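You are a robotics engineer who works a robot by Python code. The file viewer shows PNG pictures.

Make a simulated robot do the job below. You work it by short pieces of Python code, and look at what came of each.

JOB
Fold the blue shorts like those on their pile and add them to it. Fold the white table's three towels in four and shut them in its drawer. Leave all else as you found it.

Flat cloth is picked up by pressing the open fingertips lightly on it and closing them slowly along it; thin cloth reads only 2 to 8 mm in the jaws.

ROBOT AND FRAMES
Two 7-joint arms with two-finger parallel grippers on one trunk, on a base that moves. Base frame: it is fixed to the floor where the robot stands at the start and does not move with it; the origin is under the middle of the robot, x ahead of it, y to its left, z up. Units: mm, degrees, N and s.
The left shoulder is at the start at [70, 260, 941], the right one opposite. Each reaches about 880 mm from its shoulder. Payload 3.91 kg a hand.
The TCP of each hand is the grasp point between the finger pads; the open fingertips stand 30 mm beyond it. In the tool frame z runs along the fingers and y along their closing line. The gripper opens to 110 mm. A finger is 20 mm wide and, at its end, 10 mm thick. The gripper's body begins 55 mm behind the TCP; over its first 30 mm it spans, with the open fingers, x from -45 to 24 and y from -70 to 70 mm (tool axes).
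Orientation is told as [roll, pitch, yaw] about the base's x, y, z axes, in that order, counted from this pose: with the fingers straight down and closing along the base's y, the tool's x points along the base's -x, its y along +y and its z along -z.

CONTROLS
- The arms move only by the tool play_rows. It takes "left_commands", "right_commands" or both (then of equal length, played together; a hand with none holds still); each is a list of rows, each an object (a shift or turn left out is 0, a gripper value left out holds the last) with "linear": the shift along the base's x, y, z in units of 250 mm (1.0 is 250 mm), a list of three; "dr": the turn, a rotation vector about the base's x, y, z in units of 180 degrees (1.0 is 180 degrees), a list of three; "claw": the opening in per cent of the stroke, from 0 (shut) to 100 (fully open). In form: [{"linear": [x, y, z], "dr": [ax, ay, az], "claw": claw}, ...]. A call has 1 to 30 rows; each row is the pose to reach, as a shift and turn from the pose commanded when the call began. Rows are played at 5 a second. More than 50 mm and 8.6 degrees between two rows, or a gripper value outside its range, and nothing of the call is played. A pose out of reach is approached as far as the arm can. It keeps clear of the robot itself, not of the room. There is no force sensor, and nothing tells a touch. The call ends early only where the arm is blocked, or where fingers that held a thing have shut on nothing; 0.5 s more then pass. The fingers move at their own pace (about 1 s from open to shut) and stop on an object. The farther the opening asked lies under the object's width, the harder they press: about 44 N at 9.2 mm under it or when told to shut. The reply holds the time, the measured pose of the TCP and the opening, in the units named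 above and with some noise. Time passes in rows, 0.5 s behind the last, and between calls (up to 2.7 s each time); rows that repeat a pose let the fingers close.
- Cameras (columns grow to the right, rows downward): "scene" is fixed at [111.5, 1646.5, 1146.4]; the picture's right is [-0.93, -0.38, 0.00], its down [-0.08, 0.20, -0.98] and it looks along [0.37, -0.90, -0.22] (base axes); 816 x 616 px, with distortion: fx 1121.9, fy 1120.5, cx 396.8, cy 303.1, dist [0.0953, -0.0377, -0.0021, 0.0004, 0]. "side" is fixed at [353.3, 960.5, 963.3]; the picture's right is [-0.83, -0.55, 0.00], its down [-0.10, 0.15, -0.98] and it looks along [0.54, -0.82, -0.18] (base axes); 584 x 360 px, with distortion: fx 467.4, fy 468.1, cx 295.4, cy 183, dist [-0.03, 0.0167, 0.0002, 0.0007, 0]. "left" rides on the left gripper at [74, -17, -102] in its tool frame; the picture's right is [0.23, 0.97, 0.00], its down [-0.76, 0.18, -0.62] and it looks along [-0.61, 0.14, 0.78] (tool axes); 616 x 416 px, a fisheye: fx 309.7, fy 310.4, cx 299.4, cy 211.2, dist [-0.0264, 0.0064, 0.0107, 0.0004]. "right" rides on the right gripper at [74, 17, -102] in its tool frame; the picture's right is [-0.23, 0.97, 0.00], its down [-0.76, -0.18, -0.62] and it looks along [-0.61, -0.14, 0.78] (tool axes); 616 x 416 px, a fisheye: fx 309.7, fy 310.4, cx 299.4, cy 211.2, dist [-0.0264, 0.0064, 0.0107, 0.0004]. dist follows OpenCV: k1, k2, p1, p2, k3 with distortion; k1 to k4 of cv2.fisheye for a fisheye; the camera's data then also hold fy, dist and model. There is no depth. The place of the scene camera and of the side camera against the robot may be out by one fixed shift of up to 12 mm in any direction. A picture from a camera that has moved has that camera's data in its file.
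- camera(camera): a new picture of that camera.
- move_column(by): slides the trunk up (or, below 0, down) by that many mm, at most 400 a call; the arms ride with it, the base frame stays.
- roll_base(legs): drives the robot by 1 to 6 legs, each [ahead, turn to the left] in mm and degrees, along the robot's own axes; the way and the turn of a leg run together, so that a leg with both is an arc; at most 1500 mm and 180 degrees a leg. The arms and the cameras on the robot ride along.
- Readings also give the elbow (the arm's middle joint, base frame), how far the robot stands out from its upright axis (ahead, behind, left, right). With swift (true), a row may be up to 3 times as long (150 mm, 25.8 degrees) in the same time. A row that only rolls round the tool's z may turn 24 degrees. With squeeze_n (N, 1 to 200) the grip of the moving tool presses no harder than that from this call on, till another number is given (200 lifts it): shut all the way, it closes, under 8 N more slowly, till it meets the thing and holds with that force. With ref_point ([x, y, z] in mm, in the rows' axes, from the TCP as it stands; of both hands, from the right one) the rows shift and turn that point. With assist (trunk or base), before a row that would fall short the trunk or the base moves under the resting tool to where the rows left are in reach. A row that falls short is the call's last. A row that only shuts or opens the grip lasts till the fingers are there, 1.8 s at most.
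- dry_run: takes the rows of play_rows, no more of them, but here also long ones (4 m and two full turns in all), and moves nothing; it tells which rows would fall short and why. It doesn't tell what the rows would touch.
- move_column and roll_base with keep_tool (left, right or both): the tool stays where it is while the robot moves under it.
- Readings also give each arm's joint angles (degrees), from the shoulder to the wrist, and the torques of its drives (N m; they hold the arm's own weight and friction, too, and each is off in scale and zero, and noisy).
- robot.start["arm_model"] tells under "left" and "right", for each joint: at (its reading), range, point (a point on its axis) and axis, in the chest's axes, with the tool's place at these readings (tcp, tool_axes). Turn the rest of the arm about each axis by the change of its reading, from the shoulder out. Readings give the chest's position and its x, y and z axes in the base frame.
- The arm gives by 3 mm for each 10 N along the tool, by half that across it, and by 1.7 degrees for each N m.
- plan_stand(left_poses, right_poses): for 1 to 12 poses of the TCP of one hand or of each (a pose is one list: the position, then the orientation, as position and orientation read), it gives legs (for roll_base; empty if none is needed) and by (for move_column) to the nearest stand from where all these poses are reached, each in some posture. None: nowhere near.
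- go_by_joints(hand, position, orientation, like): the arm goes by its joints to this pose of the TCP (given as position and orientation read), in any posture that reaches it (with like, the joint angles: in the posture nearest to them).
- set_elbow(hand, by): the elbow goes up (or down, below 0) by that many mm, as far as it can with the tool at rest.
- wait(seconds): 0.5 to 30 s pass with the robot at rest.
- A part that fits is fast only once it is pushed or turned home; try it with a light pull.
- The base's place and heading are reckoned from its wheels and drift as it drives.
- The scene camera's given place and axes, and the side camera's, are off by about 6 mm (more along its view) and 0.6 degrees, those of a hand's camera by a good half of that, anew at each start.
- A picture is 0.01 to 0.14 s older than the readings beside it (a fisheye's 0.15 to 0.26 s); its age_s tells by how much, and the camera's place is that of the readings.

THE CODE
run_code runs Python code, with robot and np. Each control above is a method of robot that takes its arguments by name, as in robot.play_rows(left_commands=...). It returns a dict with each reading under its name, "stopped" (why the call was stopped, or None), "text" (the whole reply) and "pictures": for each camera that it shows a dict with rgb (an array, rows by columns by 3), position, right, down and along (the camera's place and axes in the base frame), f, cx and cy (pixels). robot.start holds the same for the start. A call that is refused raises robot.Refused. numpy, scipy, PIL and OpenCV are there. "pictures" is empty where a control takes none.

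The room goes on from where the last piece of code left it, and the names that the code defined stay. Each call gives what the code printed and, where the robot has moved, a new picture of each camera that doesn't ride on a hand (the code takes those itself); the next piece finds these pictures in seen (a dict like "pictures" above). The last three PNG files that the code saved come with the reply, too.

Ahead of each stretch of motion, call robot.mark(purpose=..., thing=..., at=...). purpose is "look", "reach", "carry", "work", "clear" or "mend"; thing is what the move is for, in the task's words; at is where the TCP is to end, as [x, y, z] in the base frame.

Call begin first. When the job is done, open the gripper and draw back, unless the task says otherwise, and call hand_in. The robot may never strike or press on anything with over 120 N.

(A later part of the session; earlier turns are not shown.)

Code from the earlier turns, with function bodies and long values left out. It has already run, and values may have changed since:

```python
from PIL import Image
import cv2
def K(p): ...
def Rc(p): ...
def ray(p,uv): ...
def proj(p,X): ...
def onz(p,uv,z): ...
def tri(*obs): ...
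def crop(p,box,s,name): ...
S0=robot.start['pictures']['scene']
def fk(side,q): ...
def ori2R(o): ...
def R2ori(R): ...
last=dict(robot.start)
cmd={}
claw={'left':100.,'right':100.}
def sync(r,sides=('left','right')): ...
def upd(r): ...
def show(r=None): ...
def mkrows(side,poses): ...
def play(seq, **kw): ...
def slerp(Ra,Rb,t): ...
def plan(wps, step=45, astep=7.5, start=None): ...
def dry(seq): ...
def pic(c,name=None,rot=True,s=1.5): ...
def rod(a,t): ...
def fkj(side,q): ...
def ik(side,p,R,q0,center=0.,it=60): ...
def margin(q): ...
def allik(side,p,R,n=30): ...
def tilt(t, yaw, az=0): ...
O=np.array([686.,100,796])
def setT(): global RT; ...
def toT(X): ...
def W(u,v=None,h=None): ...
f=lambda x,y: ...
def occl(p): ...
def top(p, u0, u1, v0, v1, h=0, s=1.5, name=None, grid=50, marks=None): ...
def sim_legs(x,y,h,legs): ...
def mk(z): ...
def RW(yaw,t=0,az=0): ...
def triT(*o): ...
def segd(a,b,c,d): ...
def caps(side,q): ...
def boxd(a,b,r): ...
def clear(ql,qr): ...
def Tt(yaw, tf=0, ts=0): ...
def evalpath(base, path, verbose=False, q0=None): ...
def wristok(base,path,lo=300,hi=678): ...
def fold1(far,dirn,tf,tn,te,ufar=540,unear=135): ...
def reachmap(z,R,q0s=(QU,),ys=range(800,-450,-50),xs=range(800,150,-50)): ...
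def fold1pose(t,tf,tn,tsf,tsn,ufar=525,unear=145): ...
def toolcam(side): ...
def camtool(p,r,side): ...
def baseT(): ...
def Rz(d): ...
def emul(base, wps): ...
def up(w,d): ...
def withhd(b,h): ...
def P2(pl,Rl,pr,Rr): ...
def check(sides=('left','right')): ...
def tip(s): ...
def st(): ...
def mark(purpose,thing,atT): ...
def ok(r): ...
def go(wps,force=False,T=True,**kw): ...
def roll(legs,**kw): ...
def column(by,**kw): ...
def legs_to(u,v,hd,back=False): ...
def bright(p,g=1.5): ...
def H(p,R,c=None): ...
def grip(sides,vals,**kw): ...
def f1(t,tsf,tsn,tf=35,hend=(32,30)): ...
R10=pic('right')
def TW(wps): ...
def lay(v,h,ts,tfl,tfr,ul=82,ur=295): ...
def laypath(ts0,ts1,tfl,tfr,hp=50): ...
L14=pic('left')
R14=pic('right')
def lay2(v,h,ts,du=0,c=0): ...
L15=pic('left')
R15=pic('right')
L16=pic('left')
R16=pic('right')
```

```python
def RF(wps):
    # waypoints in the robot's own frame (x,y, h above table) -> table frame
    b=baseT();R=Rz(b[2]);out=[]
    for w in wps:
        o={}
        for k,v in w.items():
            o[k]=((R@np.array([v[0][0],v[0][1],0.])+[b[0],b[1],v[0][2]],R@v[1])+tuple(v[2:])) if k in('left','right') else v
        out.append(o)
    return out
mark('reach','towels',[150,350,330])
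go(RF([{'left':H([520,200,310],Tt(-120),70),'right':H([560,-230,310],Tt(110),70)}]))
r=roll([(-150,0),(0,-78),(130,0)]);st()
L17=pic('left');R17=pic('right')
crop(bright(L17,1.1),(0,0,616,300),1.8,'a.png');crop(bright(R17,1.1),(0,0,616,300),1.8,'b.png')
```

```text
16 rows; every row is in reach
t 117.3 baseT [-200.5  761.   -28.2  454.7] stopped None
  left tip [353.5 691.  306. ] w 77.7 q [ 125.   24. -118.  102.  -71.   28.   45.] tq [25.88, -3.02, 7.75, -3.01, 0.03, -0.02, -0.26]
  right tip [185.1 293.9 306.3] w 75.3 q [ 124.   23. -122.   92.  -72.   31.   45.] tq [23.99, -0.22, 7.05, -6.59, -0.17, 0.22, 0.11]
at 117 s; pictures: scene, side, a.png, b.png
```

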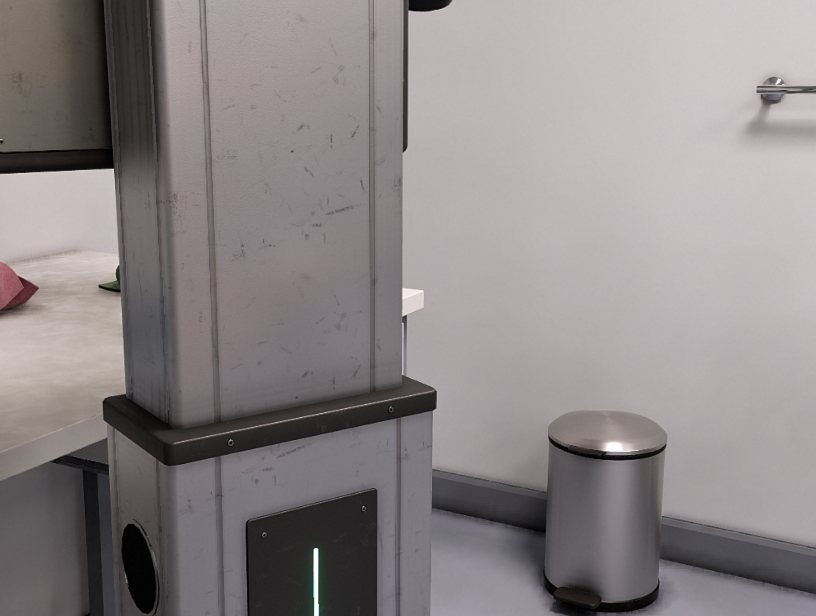

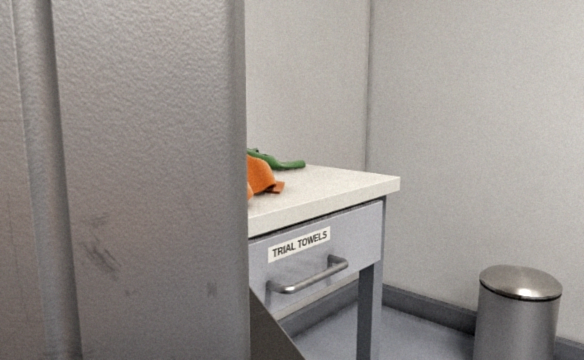

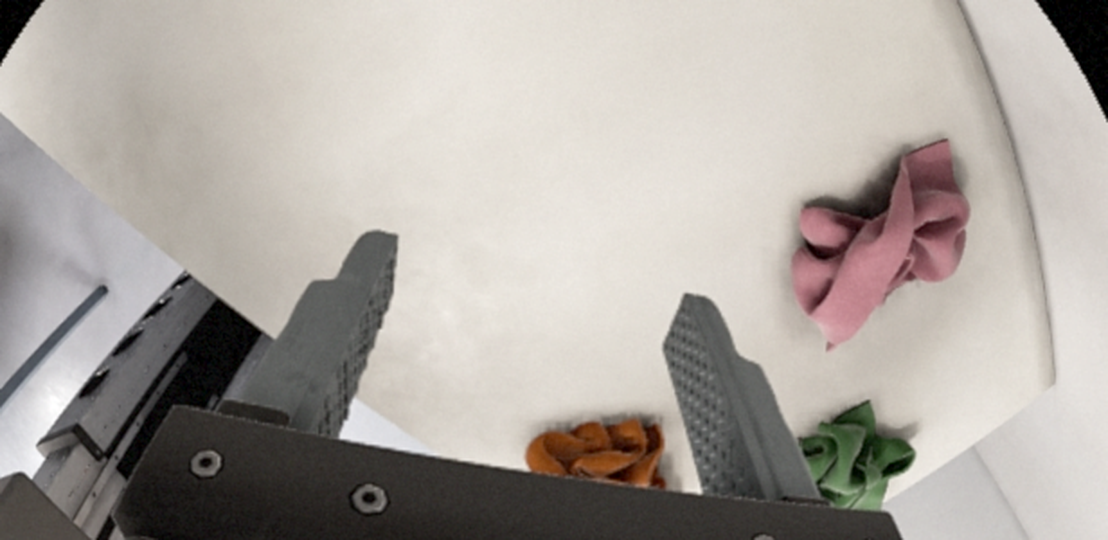

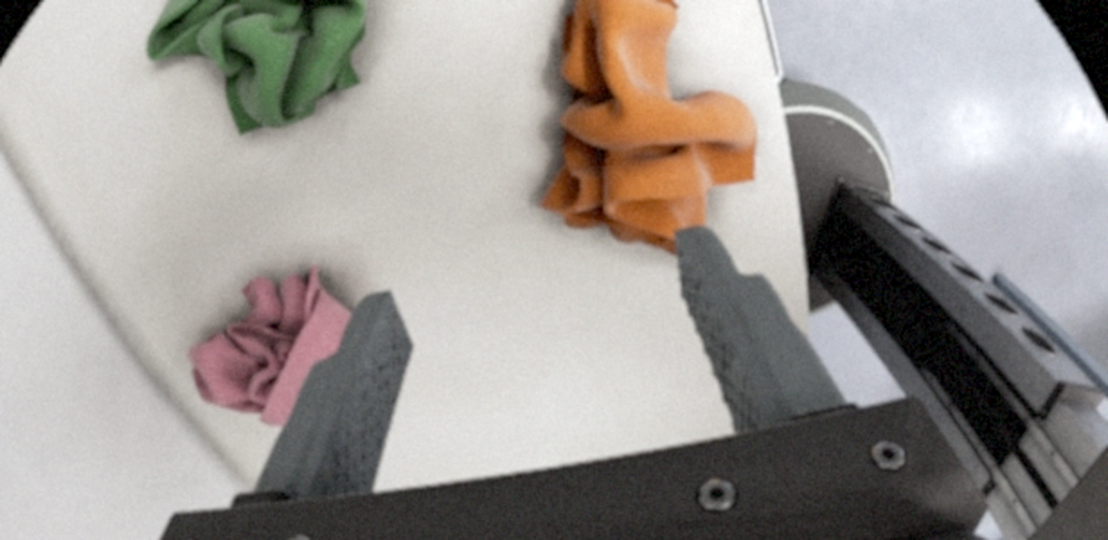

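```python
O[2]=799.5
def pics(c,n=4):
    ps=[robot.camera(camera=c)['pictures'][c] for _ in range(n)]
    p=dict(ps[-1]);p['rgb']=np.mean([q['rgb'] for q in ps],axis=0).round().astype(np.uint8);p['nd']=float(np.abs(ps[0]['rgb'].astype(int)-ps[-1]['rgb']).mean());return p
L17=pics('left');R17=pics('right');print(L17['nd'],R17['nd'])
print('front edge L',toT(onz(L17,np.array([(0,111),(187,271),(420,441)])/1.8,799.5)))
print('front edge R',toT(onz(R17,np.array([(760,0),(796,200),(808,340)])/1.8,799.5)))
print('right edge L',toT(onz(L17,np.array([(1055,383),(900,495)])/1.8,799.5)))
def zoom(p,box,s,name,g=1.0,step=20):
    q=bright(p,g) if g!=1 else p
    im=cv2.resize(q['rgb'][box[1]:box[3],box[0]:box[2]],None,fx=s,fy=s,interpolation=cv2.INTER_CUBIC)
    for x in range(int(np.ceil(box[0]/step))*step,box[2],step):
        X=int((x-box[0]+.5)*s);cv2.line(im,(X,0),(X,6),(255,0,0),1);cv2.putText(im,str(x),(X-12,18),0,.4,(255,0,0),1,cv2.LINE_AA)
    for y in range(int(np.ceil(box[1]/step))*step,box[3],step):
        Y=int((y-box[1]+.5)*s);cv2.line(im,(0,Y),(6,Y),(255,0,0),1);cv2.putText(im,str(y),(8,Y+4),0,.4,(255,0,0),1,cv2.LINE_AA)
    Image.fromarray(im).save(name)
zoom(R17,(280,0,440,160),6,'a.png');zoom(R10,(385,0,616,235),4,'b.png',1.2);zoom(S0,(110,250,300,360),6,'c.png')
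```

```text
15.49953562062937 2.8606120442057943
front edge L [[  19.4 1152.6    0. ]
 [  13.4  850.     0. ]
 [   9.2  537.5    0. ]]
front edge R [[ -7.4 264.8   0. ]
 [  0.5 440.4   0. ]
 [  6.  596.9   0. ]]
right edge L [[684.2 -21.1   0. ]
 [385.9 -19.6   0. ]]
at 117 s; pictures: a.png, b.png, c.png
```

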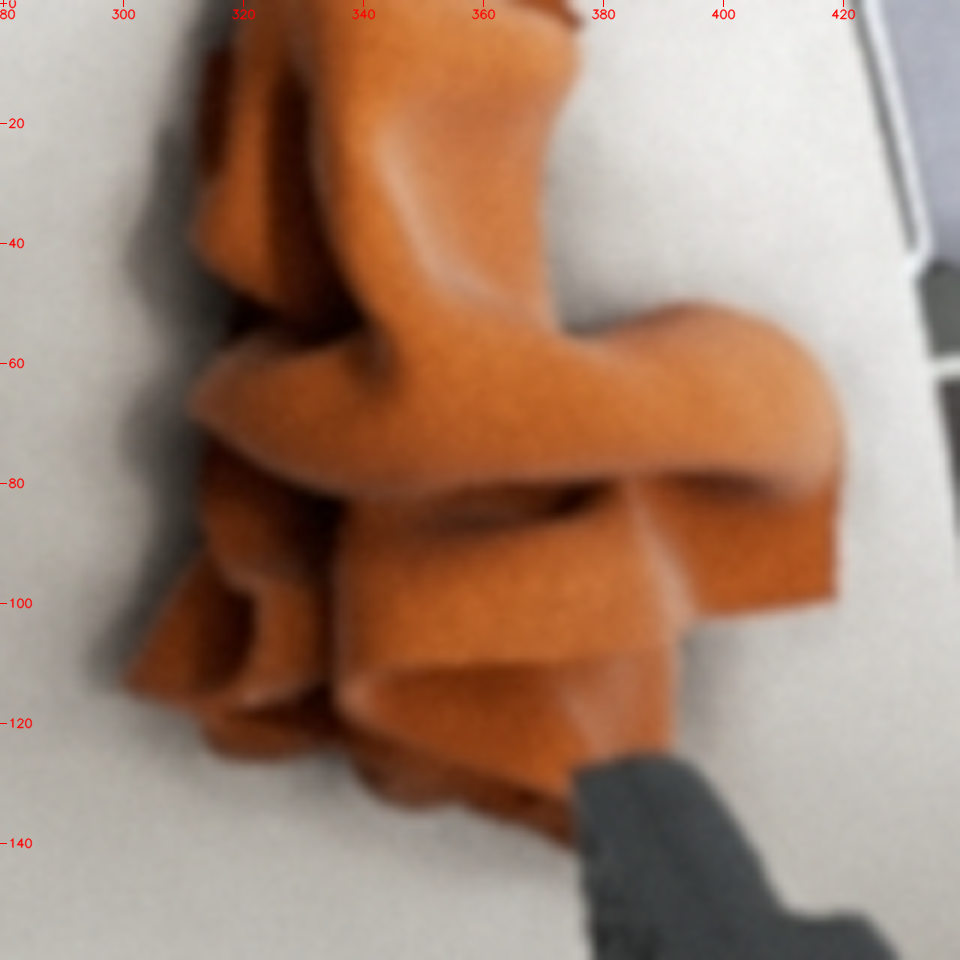

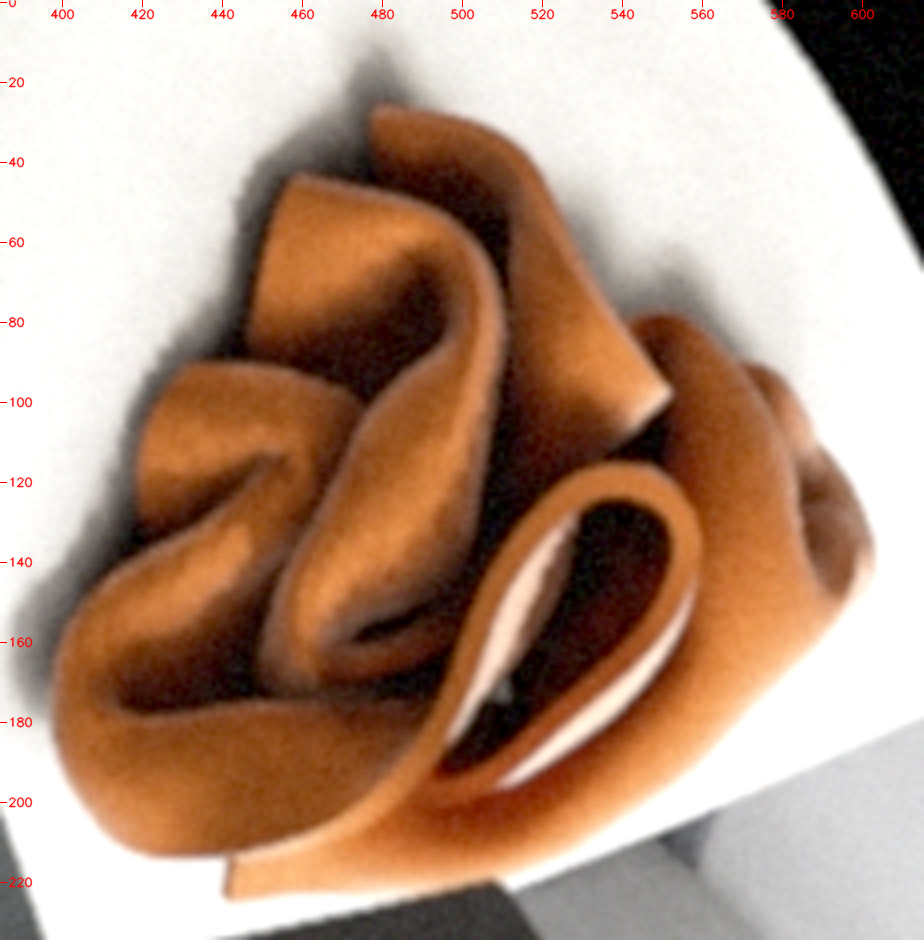

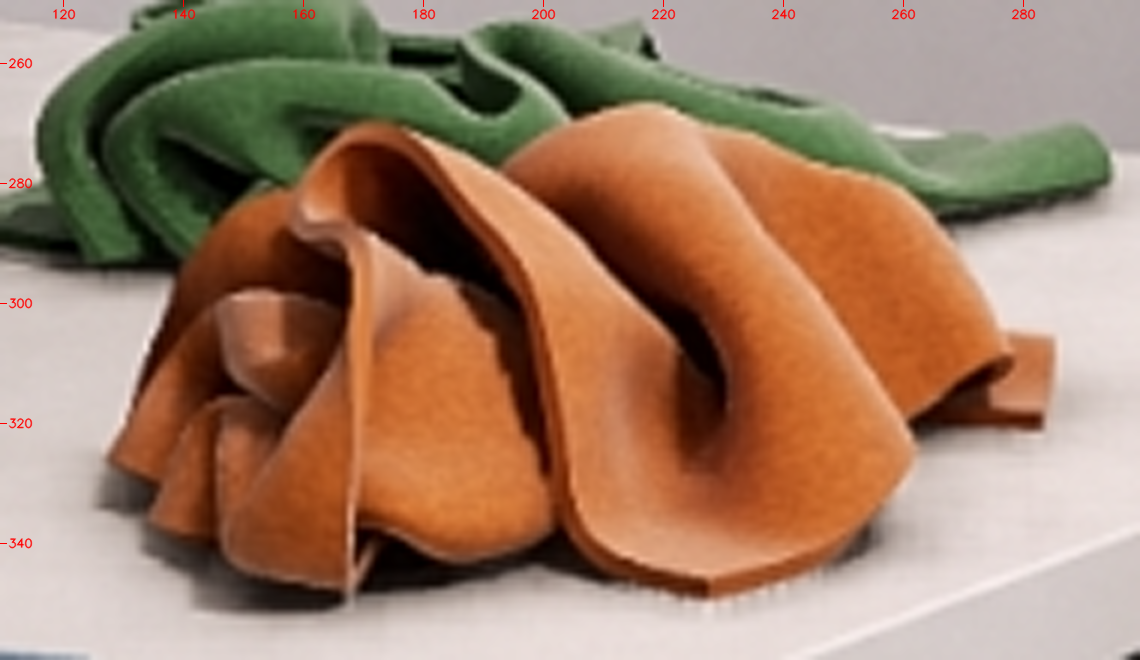

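```python
A=toT(onz(R17,(419,99.5),802));print(A,toT(onz(R17,[(396,102),(419,82)],804)))
mark('reach','orange towel',[A[0]+22,A[1]-22,32])
go([{'right':H([A[0]+22,A[1]-22,130],Tt(48),45)}]);st()
R18=pics('right');zoom(R18,(120,0,500,260),3,'a.png');_=top(R18,-30,280,220,520,3,3,'b.png',grid=25)
```

```text
[ 36.1 409.6   2.5] [[ 72.9 402.3   4.5]
 [ 30.6 381.6   4.5]]
6 rows; every row is in reach
!!  right off by [-4.1  2.1  2.3] 0.4
t 119.0 baseT [-205.2  763.1  -28.3  446.2] stopped None
  left tip [349.3 692.7 299.8] w 77.7 q [ 125.   24. -118.  102.  -71.   28.   45.] tq [25.08, -2.17, 7.52, -3.22, 0.11, -0.17, -0.24]
  right tip [ 53.8 389.  132.3] w 49.5 q [ 106.   28. -119.  130.  -65.   -2.  111.] tq [20.54, -0.16, 7.42, -3.59, 0.0, 0.14, 0.14]
at 119 s; pictures: scene, side, a.png, b.png
```

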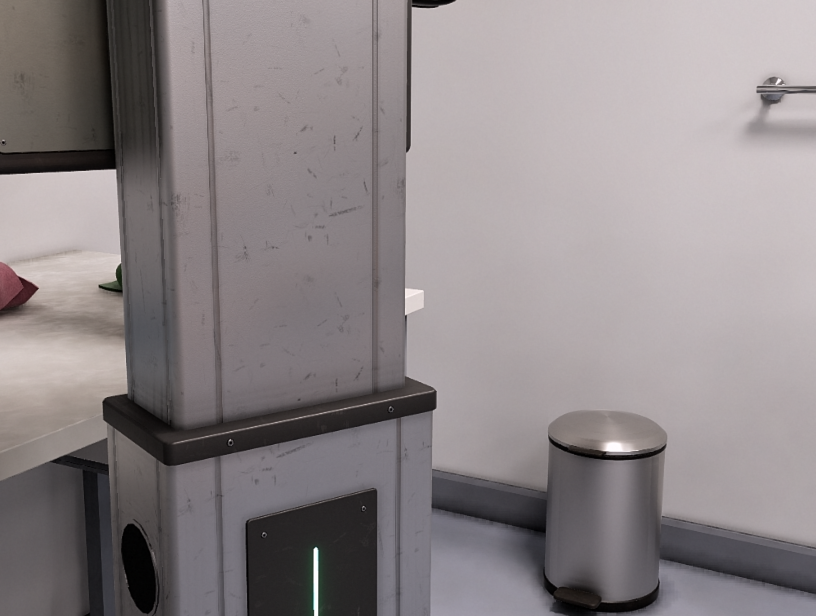

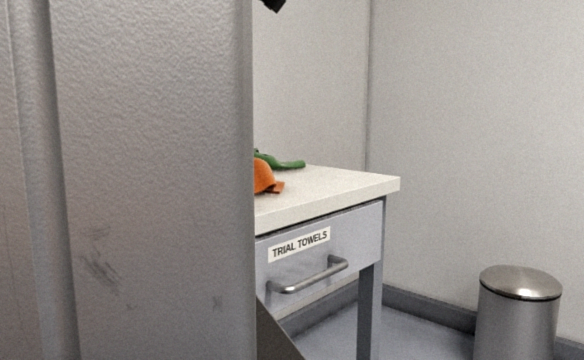

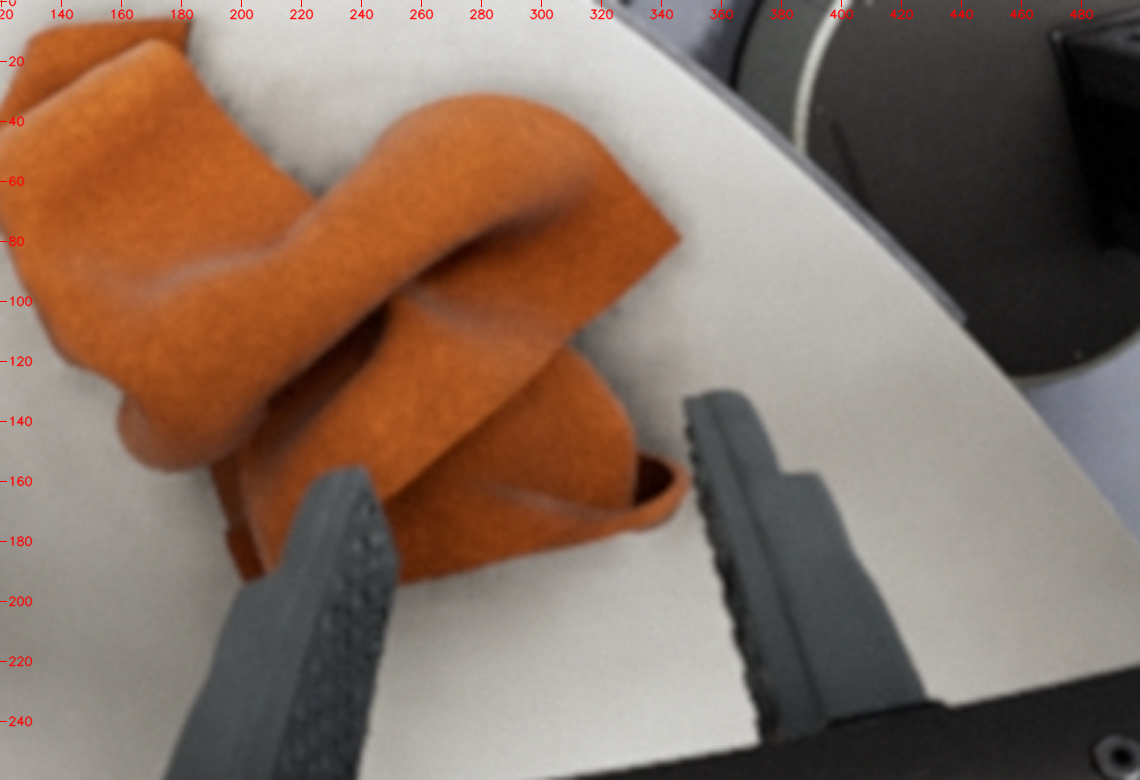

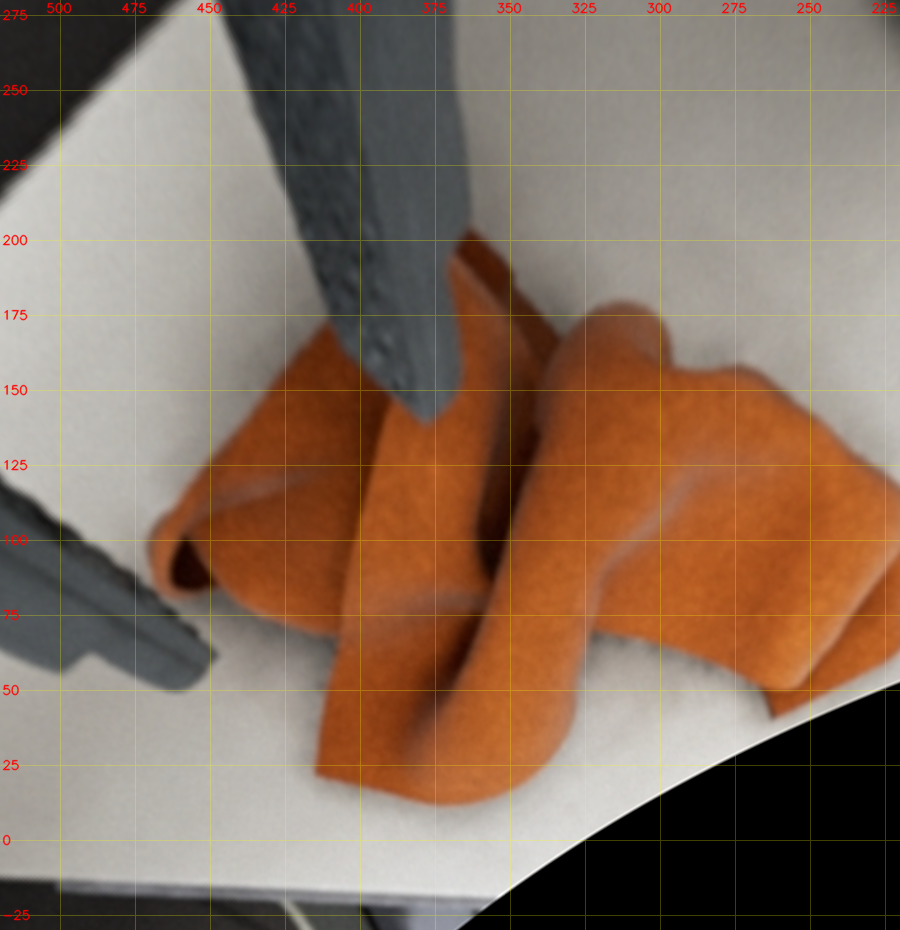

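```python
sync(last)
_roll=roll
def roll(legs,**kw):
    r=_roll(legs,**kw)
    if not kw:
        r2=robot.wait(seconds=0.8);upd(r2);sync(r2)
    return r
mark('reach','orange towel',[51,393,29])
go([{'right':H([50,396,45],Tt(65),36)},{'right':H([51,394,-1],Tt(65),36),'step':16}]);st()
R19=pic('right')
go([{'right':(None,None,14),'n':3},{'right':(None,None,0)}]);st()
R20=pic('right')
zoom(R19,(150,20,480,260),3,'a.png');zoom(R20,(150,20,480,260),3,'b.png')
```

```text
6 rows; every row is in reach
!!  right off by [0.1 1.5 7.8] 0.9
t 120.7 baseT [-207.5  765.4  -28.3  445.9] stopped None
  left tip [347.3 694.7 300.7] w 77.7 q [ 125.   24. -118.  102.  -71.   28.   45.] tq [25.0, -1.35, 7.22, -2.85, 0.19, -0.21, -0.19]
  right tip [ 51.4 395.3   6.8] w 39.2 q [  89.   26. -125.  119.  -58.  -17.   85.] tq [13.67, 0.62, 3.23, -3.45, 0.53, 0.17, 0.16]
4 rows; every row is in reach
!!  right off by [2.6 0.5 7.6] 1.1
t 122.8 baseT [-206.2  764.4  -28.3  445.5] stopped None
  left tip [348.4 693.8 300.2] w 77.7 q [ 125.   24. -118.  102.  -71.   28.   45.] tq [25.63, -1.18, 7.84, -3.08, 0.07, -0.14, -0.22]
  right tip [ 54.1 394.8   6.6] w 4.1 q [  89.   26. -124.  119.  -58.  -17.   84.] tq [11.36, 1.43, 2.26, -1.33, 0.08, 1.41, 0.08]
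at 123 s; pictures: scene, side, a.png, b.png
```

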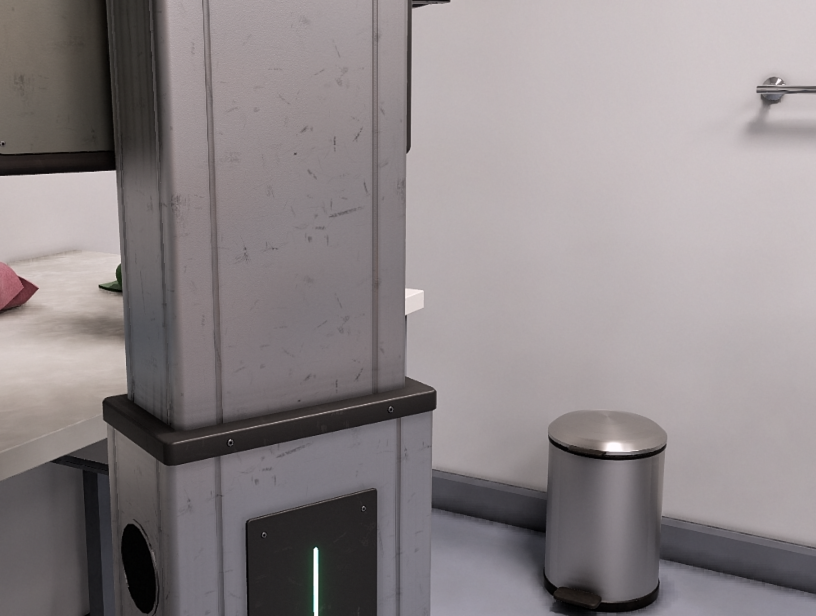

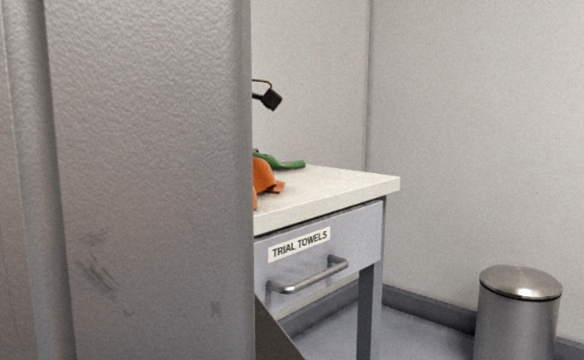

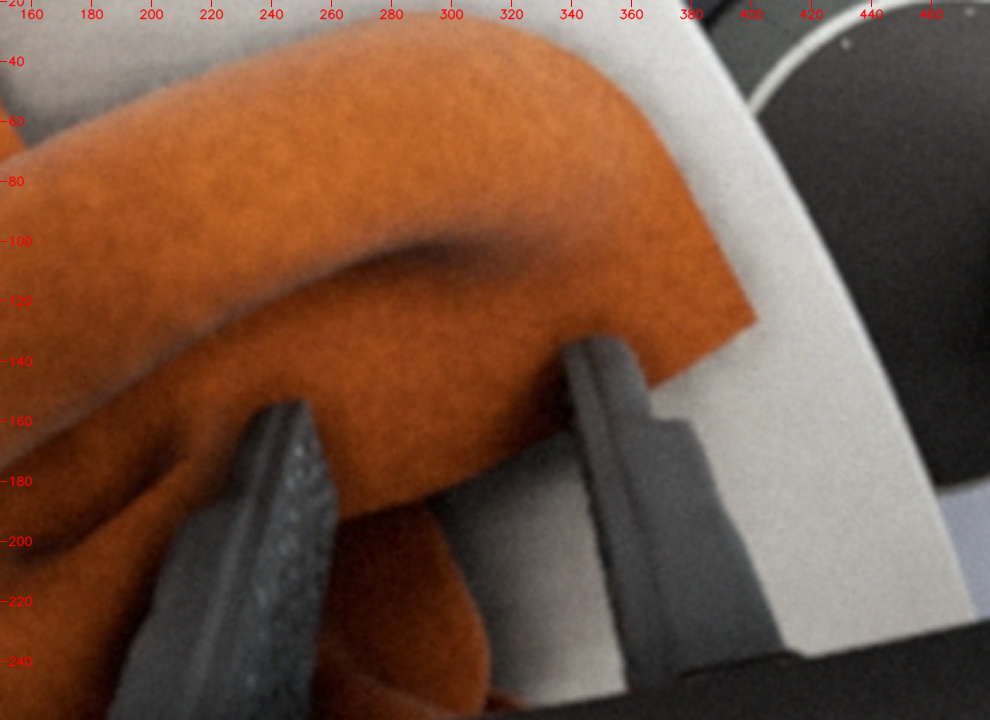

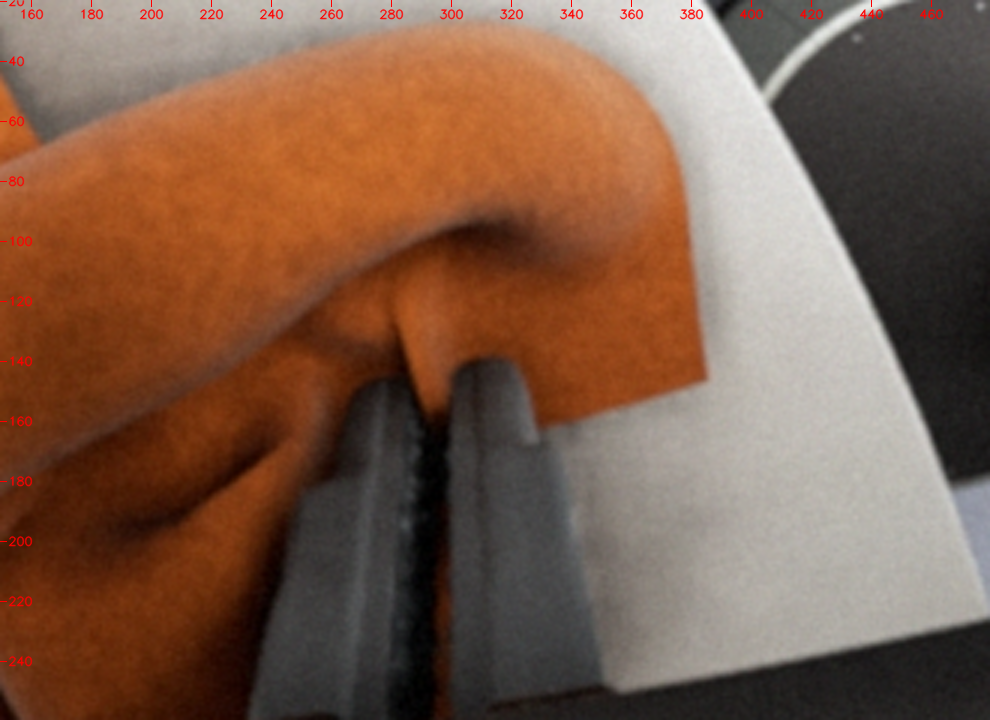

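```python
print(toT(onz(R20,[(385,146),(329,162),(378,80)],805)))
lift={'right':H([480,-80,540],Tt(110),0)}
for yaw in (90,-90):
  for ts in (-60,-80):
    Rl=Tt(yaw,0,ts)
    wps=RF([dict(lift,left=H([480,300,330],Tt(180 if yaw==90 else -100,0,ts/2),80)),{'left':H([480,230,300],Rl,80)},{'left':H([480,-30,240],Rl,80)},{'left':H([480,200,500],Tt(yaw,0,-20),80)}])
    print(yaw,ts,end=' ');dry(plan(TW(wps),step=60,astep=12))
```

```text
[[ 14.7 411.8   5.5]
 [ 42.2 403.1   5.5]
 [  0.3 381.3   5.5]]
90 -60 29 rows; every row is in reach
90 -80 30 rows; every row is in reach
-90 -60 24 rows; every row is in reach
-90 -80 25 rows; every row is in reach
at 123 s; pictures: scene, side
```

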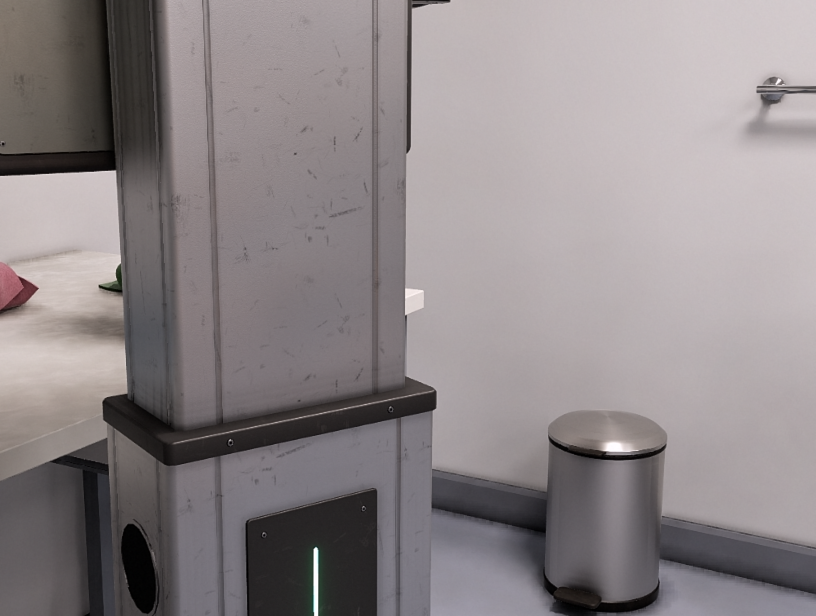

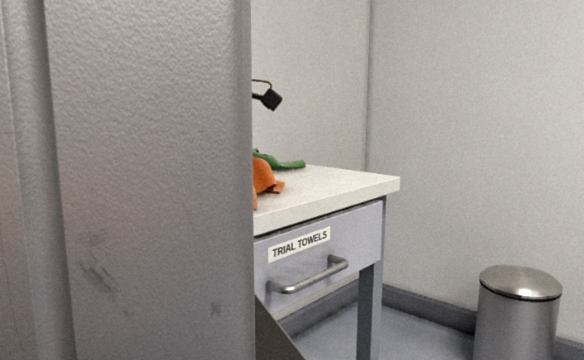

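```python
def toR(pT):
    b=baseT();return Rz(-b[2])@(np.array(pT)-[b[0],b[1],0])
mark('carry','orange towel',[190,470,570])
go([{'right':H([60,390,80],Tt(65),0),'step':28}]+RF([{'right':H([440,-170,300],Tt(100),0),'left':H([500,230,320],Tt(-105,0,-25),80),'step':40},{'right':H([480,-90,540],Tt(105),0),'left':H([480,230,340],Tt(-90,0,-55),80),'step':40}]));st()
L21=pics('left');R21=pics('right')
Image.fromarray(bright(L21,1.1)['rgb'][:290]).rotate(180).resize((1232,580),Image.LANCZOS).save('a.png');zoom(R21,(0,0,616,300),1.8,'b.png',step=50)
```

```text
16 rows; every row is in reach
t 127.2 baseT [-205.4  763.3  -28.2  446.2] stopped None
  left tip [325.8 739.2 339.4] w 87.7 q [ 110.   65. -103.  112.  -41.   42.   69.] tq [20.14, -7.25, 9.72, -1.33, 1.74, 0.2, -0.18]
  right tip [174.7 457.4 539.5] w 4.0 q [ 155.   -2. -131.   78.  -72.   71.   51.] tq [16.64, 7.07, 3.0, -9.42, 0.09, 0.01, 0.07]
at 131 s; pictures: scene, side, a.png, b.png
```

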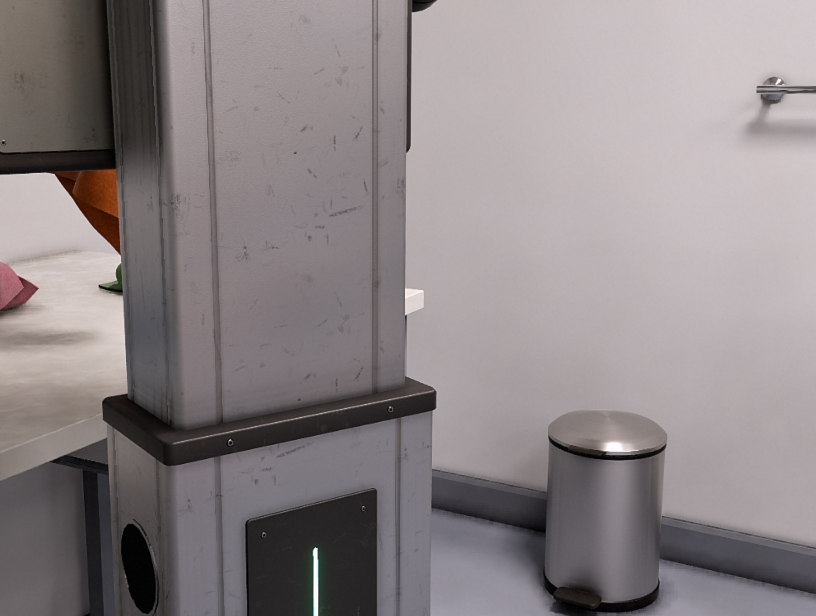

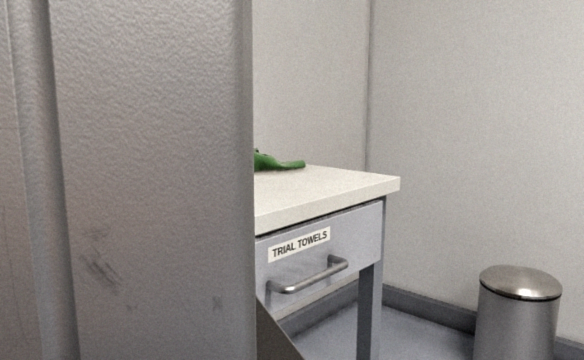

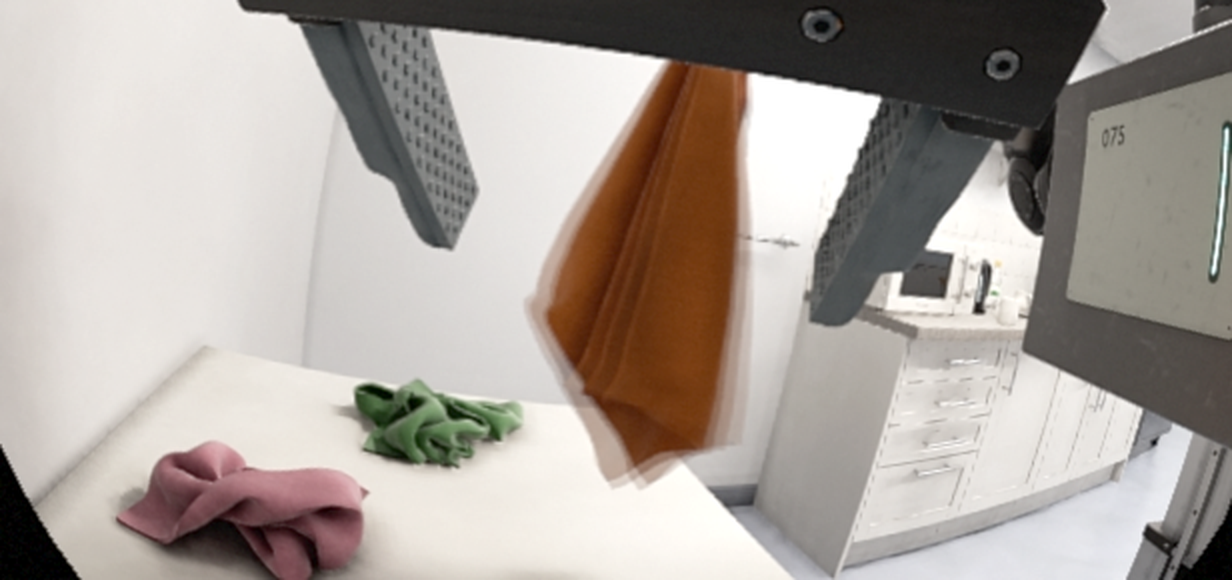

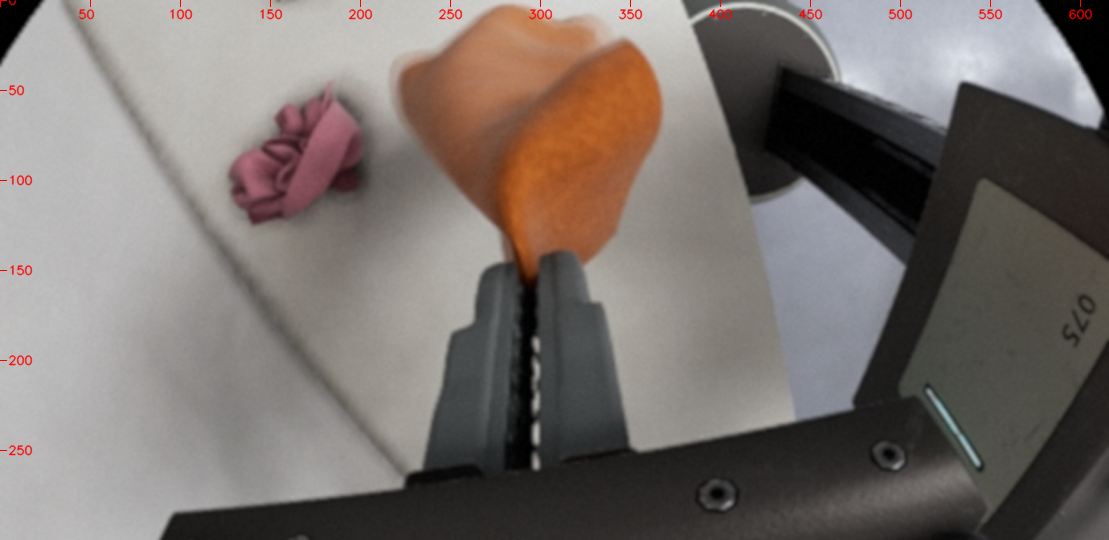

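```python
def view(p,name,box=(0,0,616,290),s=2,g=1.2,step=20):
    # picture turned upright (180 deg), tick labels stay in raw pixel coordinates
    q=bright(p,g)['rgb'][box[1]:box[3],box[0]:box[2]]
    im=np.ascontiguousarray(cv2.resize(q,None,fx=s,fy=s,interpolation=cv2.INTER_CUBIC)[::-1,::-1]);Hh,Ww=im.shape[:2]
    for x in range(int(np.ceil(box[0]/step))*step,box[2],step):
        X=Ww-1-int((x-box[0]+.5)*s);cv2.line(im,(X,Hh-7),(X,Hh),(255,0,0),1);cv2.putText(im,str(x),(X-12,Hh-10),0,.4,(255,0,0),1,cv2.LINE_AA)
    for y in range(int(np.ceil(box[1]/step))*step,box[3],step):
        Y=Hh-1-int((y-box[1]+.5)*s);cv2.line(im,(0,Y),(6,Y),(255,0,0),1);cv2.putText(im,str(y),(8,Y+4),0,.4,(255,0,0),1,cv2.LINE_AA)
    Image.fromarray(im).save(name)
L21=pic('left');R21=pic('right');L21b=pic('left')
print(np.abs(L21['rgb'].astype(int)-L21b['rgb']).mean())
view(L21,'a.png',(200,20,400,280),4,1.6);zoom(R21,(180,0,420,180),4,'b.png',1.3);view(L21b,'c.png',(200,20,400,280),4,1.6)
```

```text
6.9369042415917415
at 135 s; pictures: a.png, b.png, c.png
```

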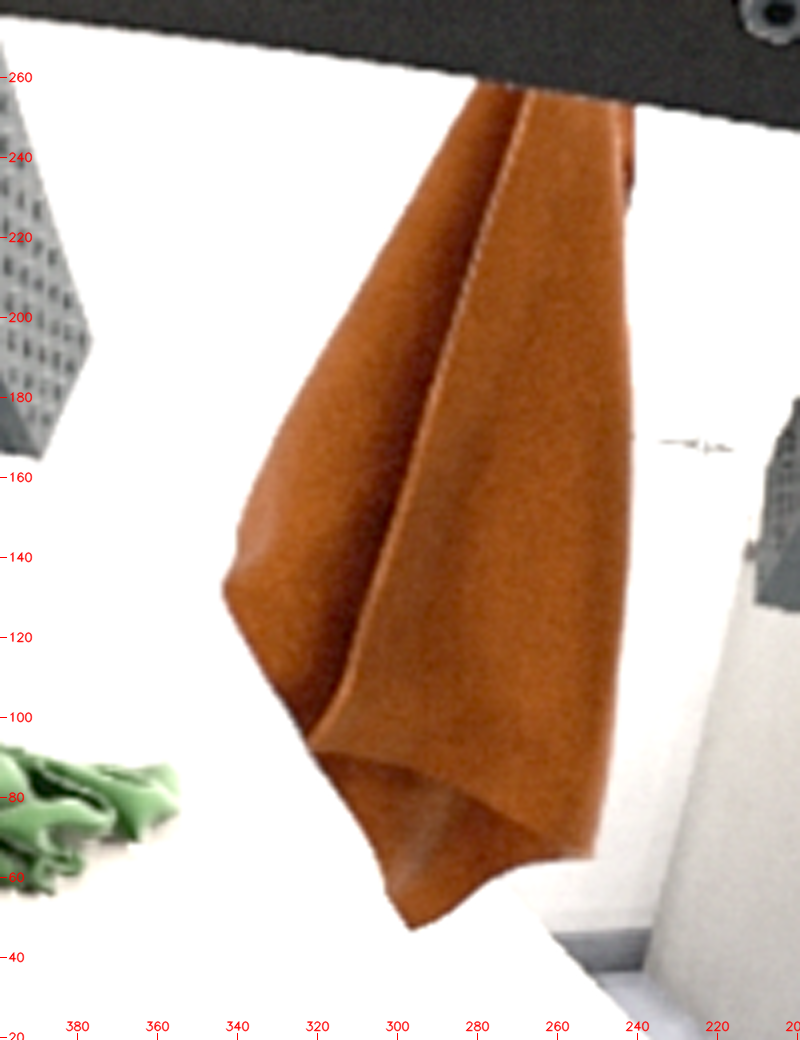

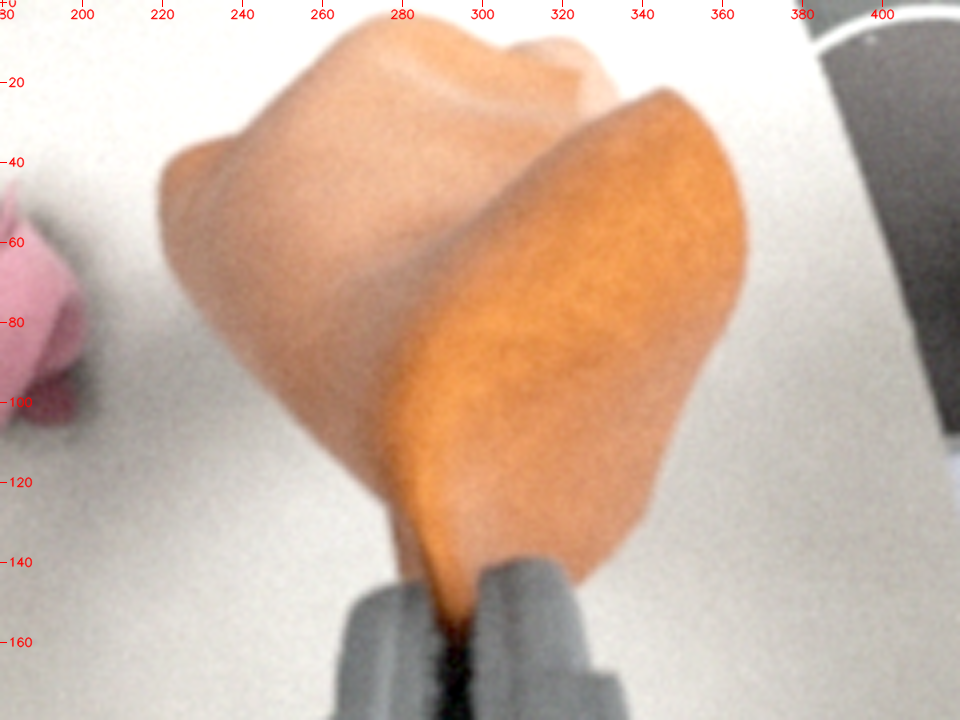

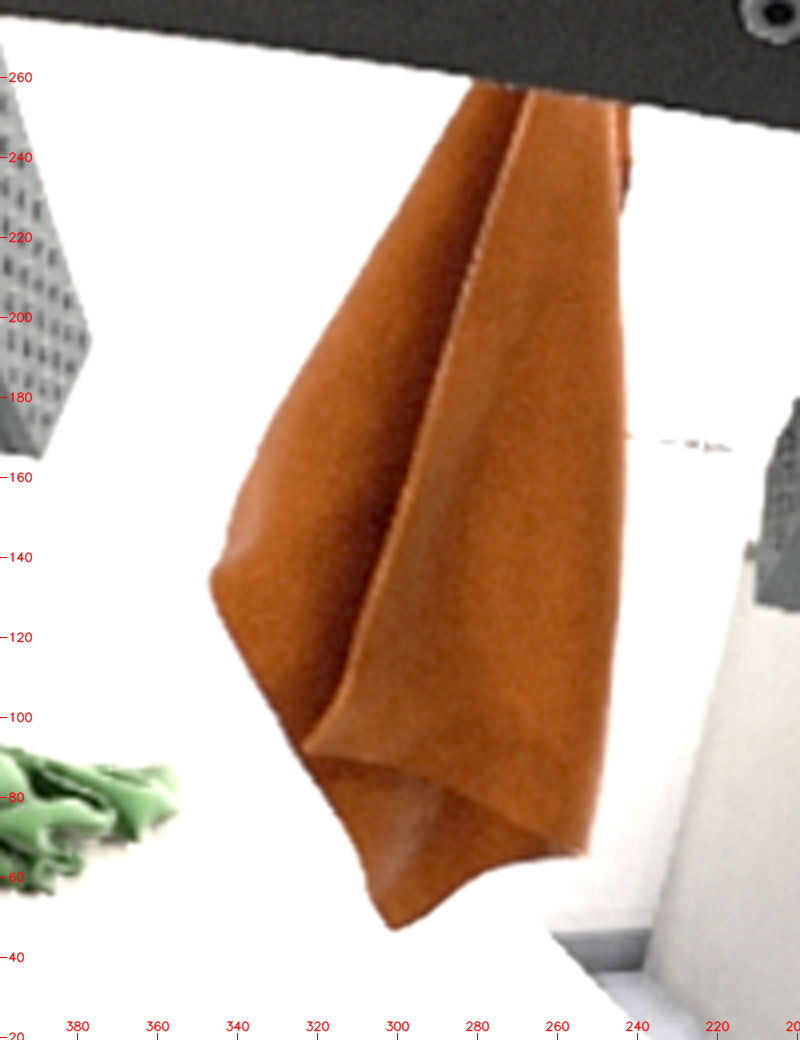

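```python
def alongray(p,uv,yR):
    o=toR(toT(p['position']));d=Rz(-baseT()[2])@RT.T@ray(p,uv);return o+d*(yR-o[1])/d[1]
def fromR(pR):
    b=baseT();return Rz(b[2])@np.array(pR,float)+[b[0],b[1],0]
g=toR(tip('right'));print('grip',g)
for nm,uv in (('C',(322,93)),('ear',(345,133)),('low',(299,47)),('fold',(252,66)),('edge mid',(295,172)),('edge top',(267,256))):
    print(nm)
    for y in (0,-50,-100,-150,-200):
        X=alongray(L21,uv,y);print('   ',X,'d',np.linalg.norm(X-g).round(),'R px',proj(R21,W(fromR(X))).round())
```

```text
grip [479.6 -89.6 539.5]
C
    [516.6   0.  217.6] d 336.0 R px [273. 110.]
    [523.7 -50.  199.5] d 345.0 R px [270.  77.]
    [ 530.8 -100.   181.4] d 362.0 R px [266.  44.]
    [ 538.  -150.   163.2] d 386.0 R px [263.  13.]
    [ 545.1 -200.   145.1] d 415.0 R px [260. -16.]
ear
    [555.6   0.  263.5] d 300.0 R px [244. 121.]
    [567.8 -50.  251.4] d 304.0 R px [235.  86.]
    [ 580.  -100.   239.3] d 317.0 R px [227.  50.]
    [ 592.3 -150.   227.2] d 337.0 R px [219.  16.]
    [ 604.5 -200.   215.1] d 365.0 R px [212. -16.]
low
    [474.8   0.  158.6] d 391.0 R px [300. 100.]
    [476.4 -50.  132.7] d 409.0 R px [300.  69.]
    [ 478.  -100.   106.8] d 433.0 R px [301.  39.]
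    [ 479.7 -150.    80.9] d 463.0 R px [301.  12.]
    [ 481.3 -200.    55. ] d 497.0 R px [301. -13.]
fold
    [420.7   0.  200.1] d 356.0 R px [334. 109.]
    [415.2 -50.  179.7] d 368.0 R px [339.  77.]
    [ 409.7 -100.   159.2] d 387.0 R px [343.  45.]
    [ 404.2 -150.   138.8] d 412.0 R px [347.  16.]
    [ 398.7 -200.   118.3] d 443.0 R px [350. -11.]
edge mid
    [501.9   0.  326.1] d 233.0 R px [279. 140.]
    [507.1 -50.  322.2] d 223.0 R px [275. 101.]
    [ 512.3 -100.   318.3] d 224.0 R px [271.  59.]
    [ 517.4 -150.   314.4] d 236.0 R px [267.  17.]
    [ 522.6 -200.   310.6] d 258.0 R px [263. -25.]
edge top
    [486.8   0.  435.1] d 138.0 R px [288. 192.]
    [489.9 -50.  445.5] d 103.0 R px [285. 149.]
    [ 493.1 -100.   456. ] d 85.0 R px [281.  94.]
    [ 496.3 -150.   466.4] d 96.0 R px [276.  27.]
    [ 499.5 -200.   476.9] d 128.0 R px [272. -50.]
at 135 s; pictures: none, as the robot has not moved
```

```python
def ease(n): 
    t=np.linspace(0,1,n+1)[1:];return t*t*(3-2*t)
def eased(w,n):
    # one waypoint -> n rows with smooth start and stop (table frame)
    w=TW([w])[0];out=[]
    for t in ease(n):
        o={}
        for s in('left','right'):
            if s in w:
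                p,R,c=w[s];p=cmd[s][0] if p is None else p;R=cmd[s][1] if R is None else R;c=claw[s] if c is None else c
                o[s]=(cmd[s][0]*(1-t)+p*t,slerp(cmd[s][1],R,t),claw[s]*(1-t)+c*t)
        o['step']=49;o['astep']=8.4;out.append(o)
    return out
mark('reach','orange towel',fromR([490,-20,210]))
go(eased(RF([{'right':H([480,-90,540],Tt(185),0),'left':H([480,150,240],Tt(-90,0,-68),60)}])[0],16),T=False);st()
```

```text
16 rows; every row is in reach
t 139.1 baseT [-205.4  764.   -28.3  448.4] stopped None
  left tip [289.3 667.6 240. ] w 66.7 q [  87.   59. -104.  112.  -16.   32.   65.] tq [20.88, 0.85, 9.85, 1.64, 2.1, 0.18, -0.16]
  right tip [175.6 456.9 539.9] w 4.0 q [ 157.   -2. -135.   80.  -62.   73.  -23.] tq [16.36, 6.83, 2.84, -9.82, 0.22, 0.01, 0.0]
at 139 s; pictures: scene, side
```

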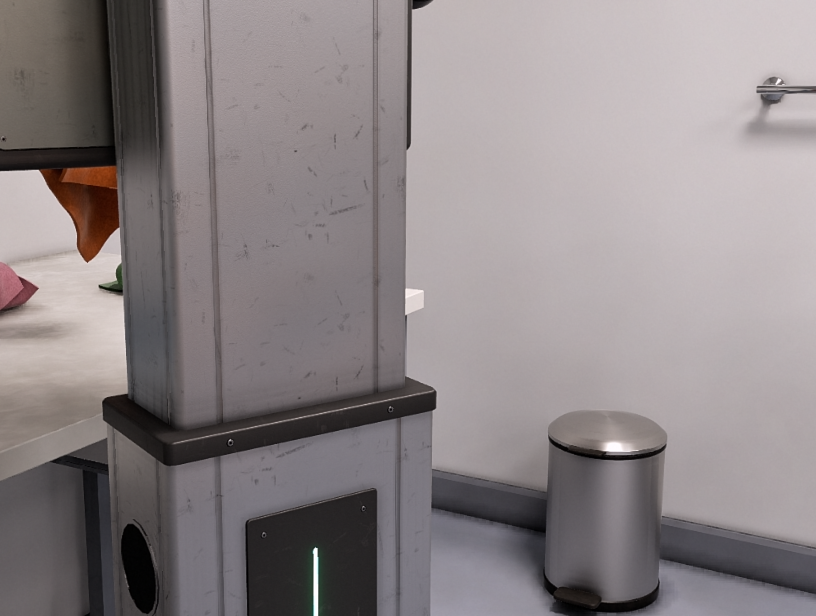

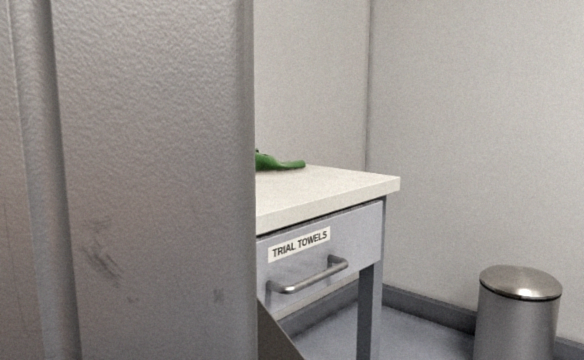

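```python
L22=pic('left');R22=pic('right');L22b=pic('left')
view(L22,'a.png',(150,0,450,280),3.5,1.6);zoom(R22,(150,0,450,260),3.5,'b.png',1.3);view(L22b,'c.png',(150,0,450,280),3.5,1.6)
```

```text
at 141 s; pictures: a.png, b.png, c.png
```

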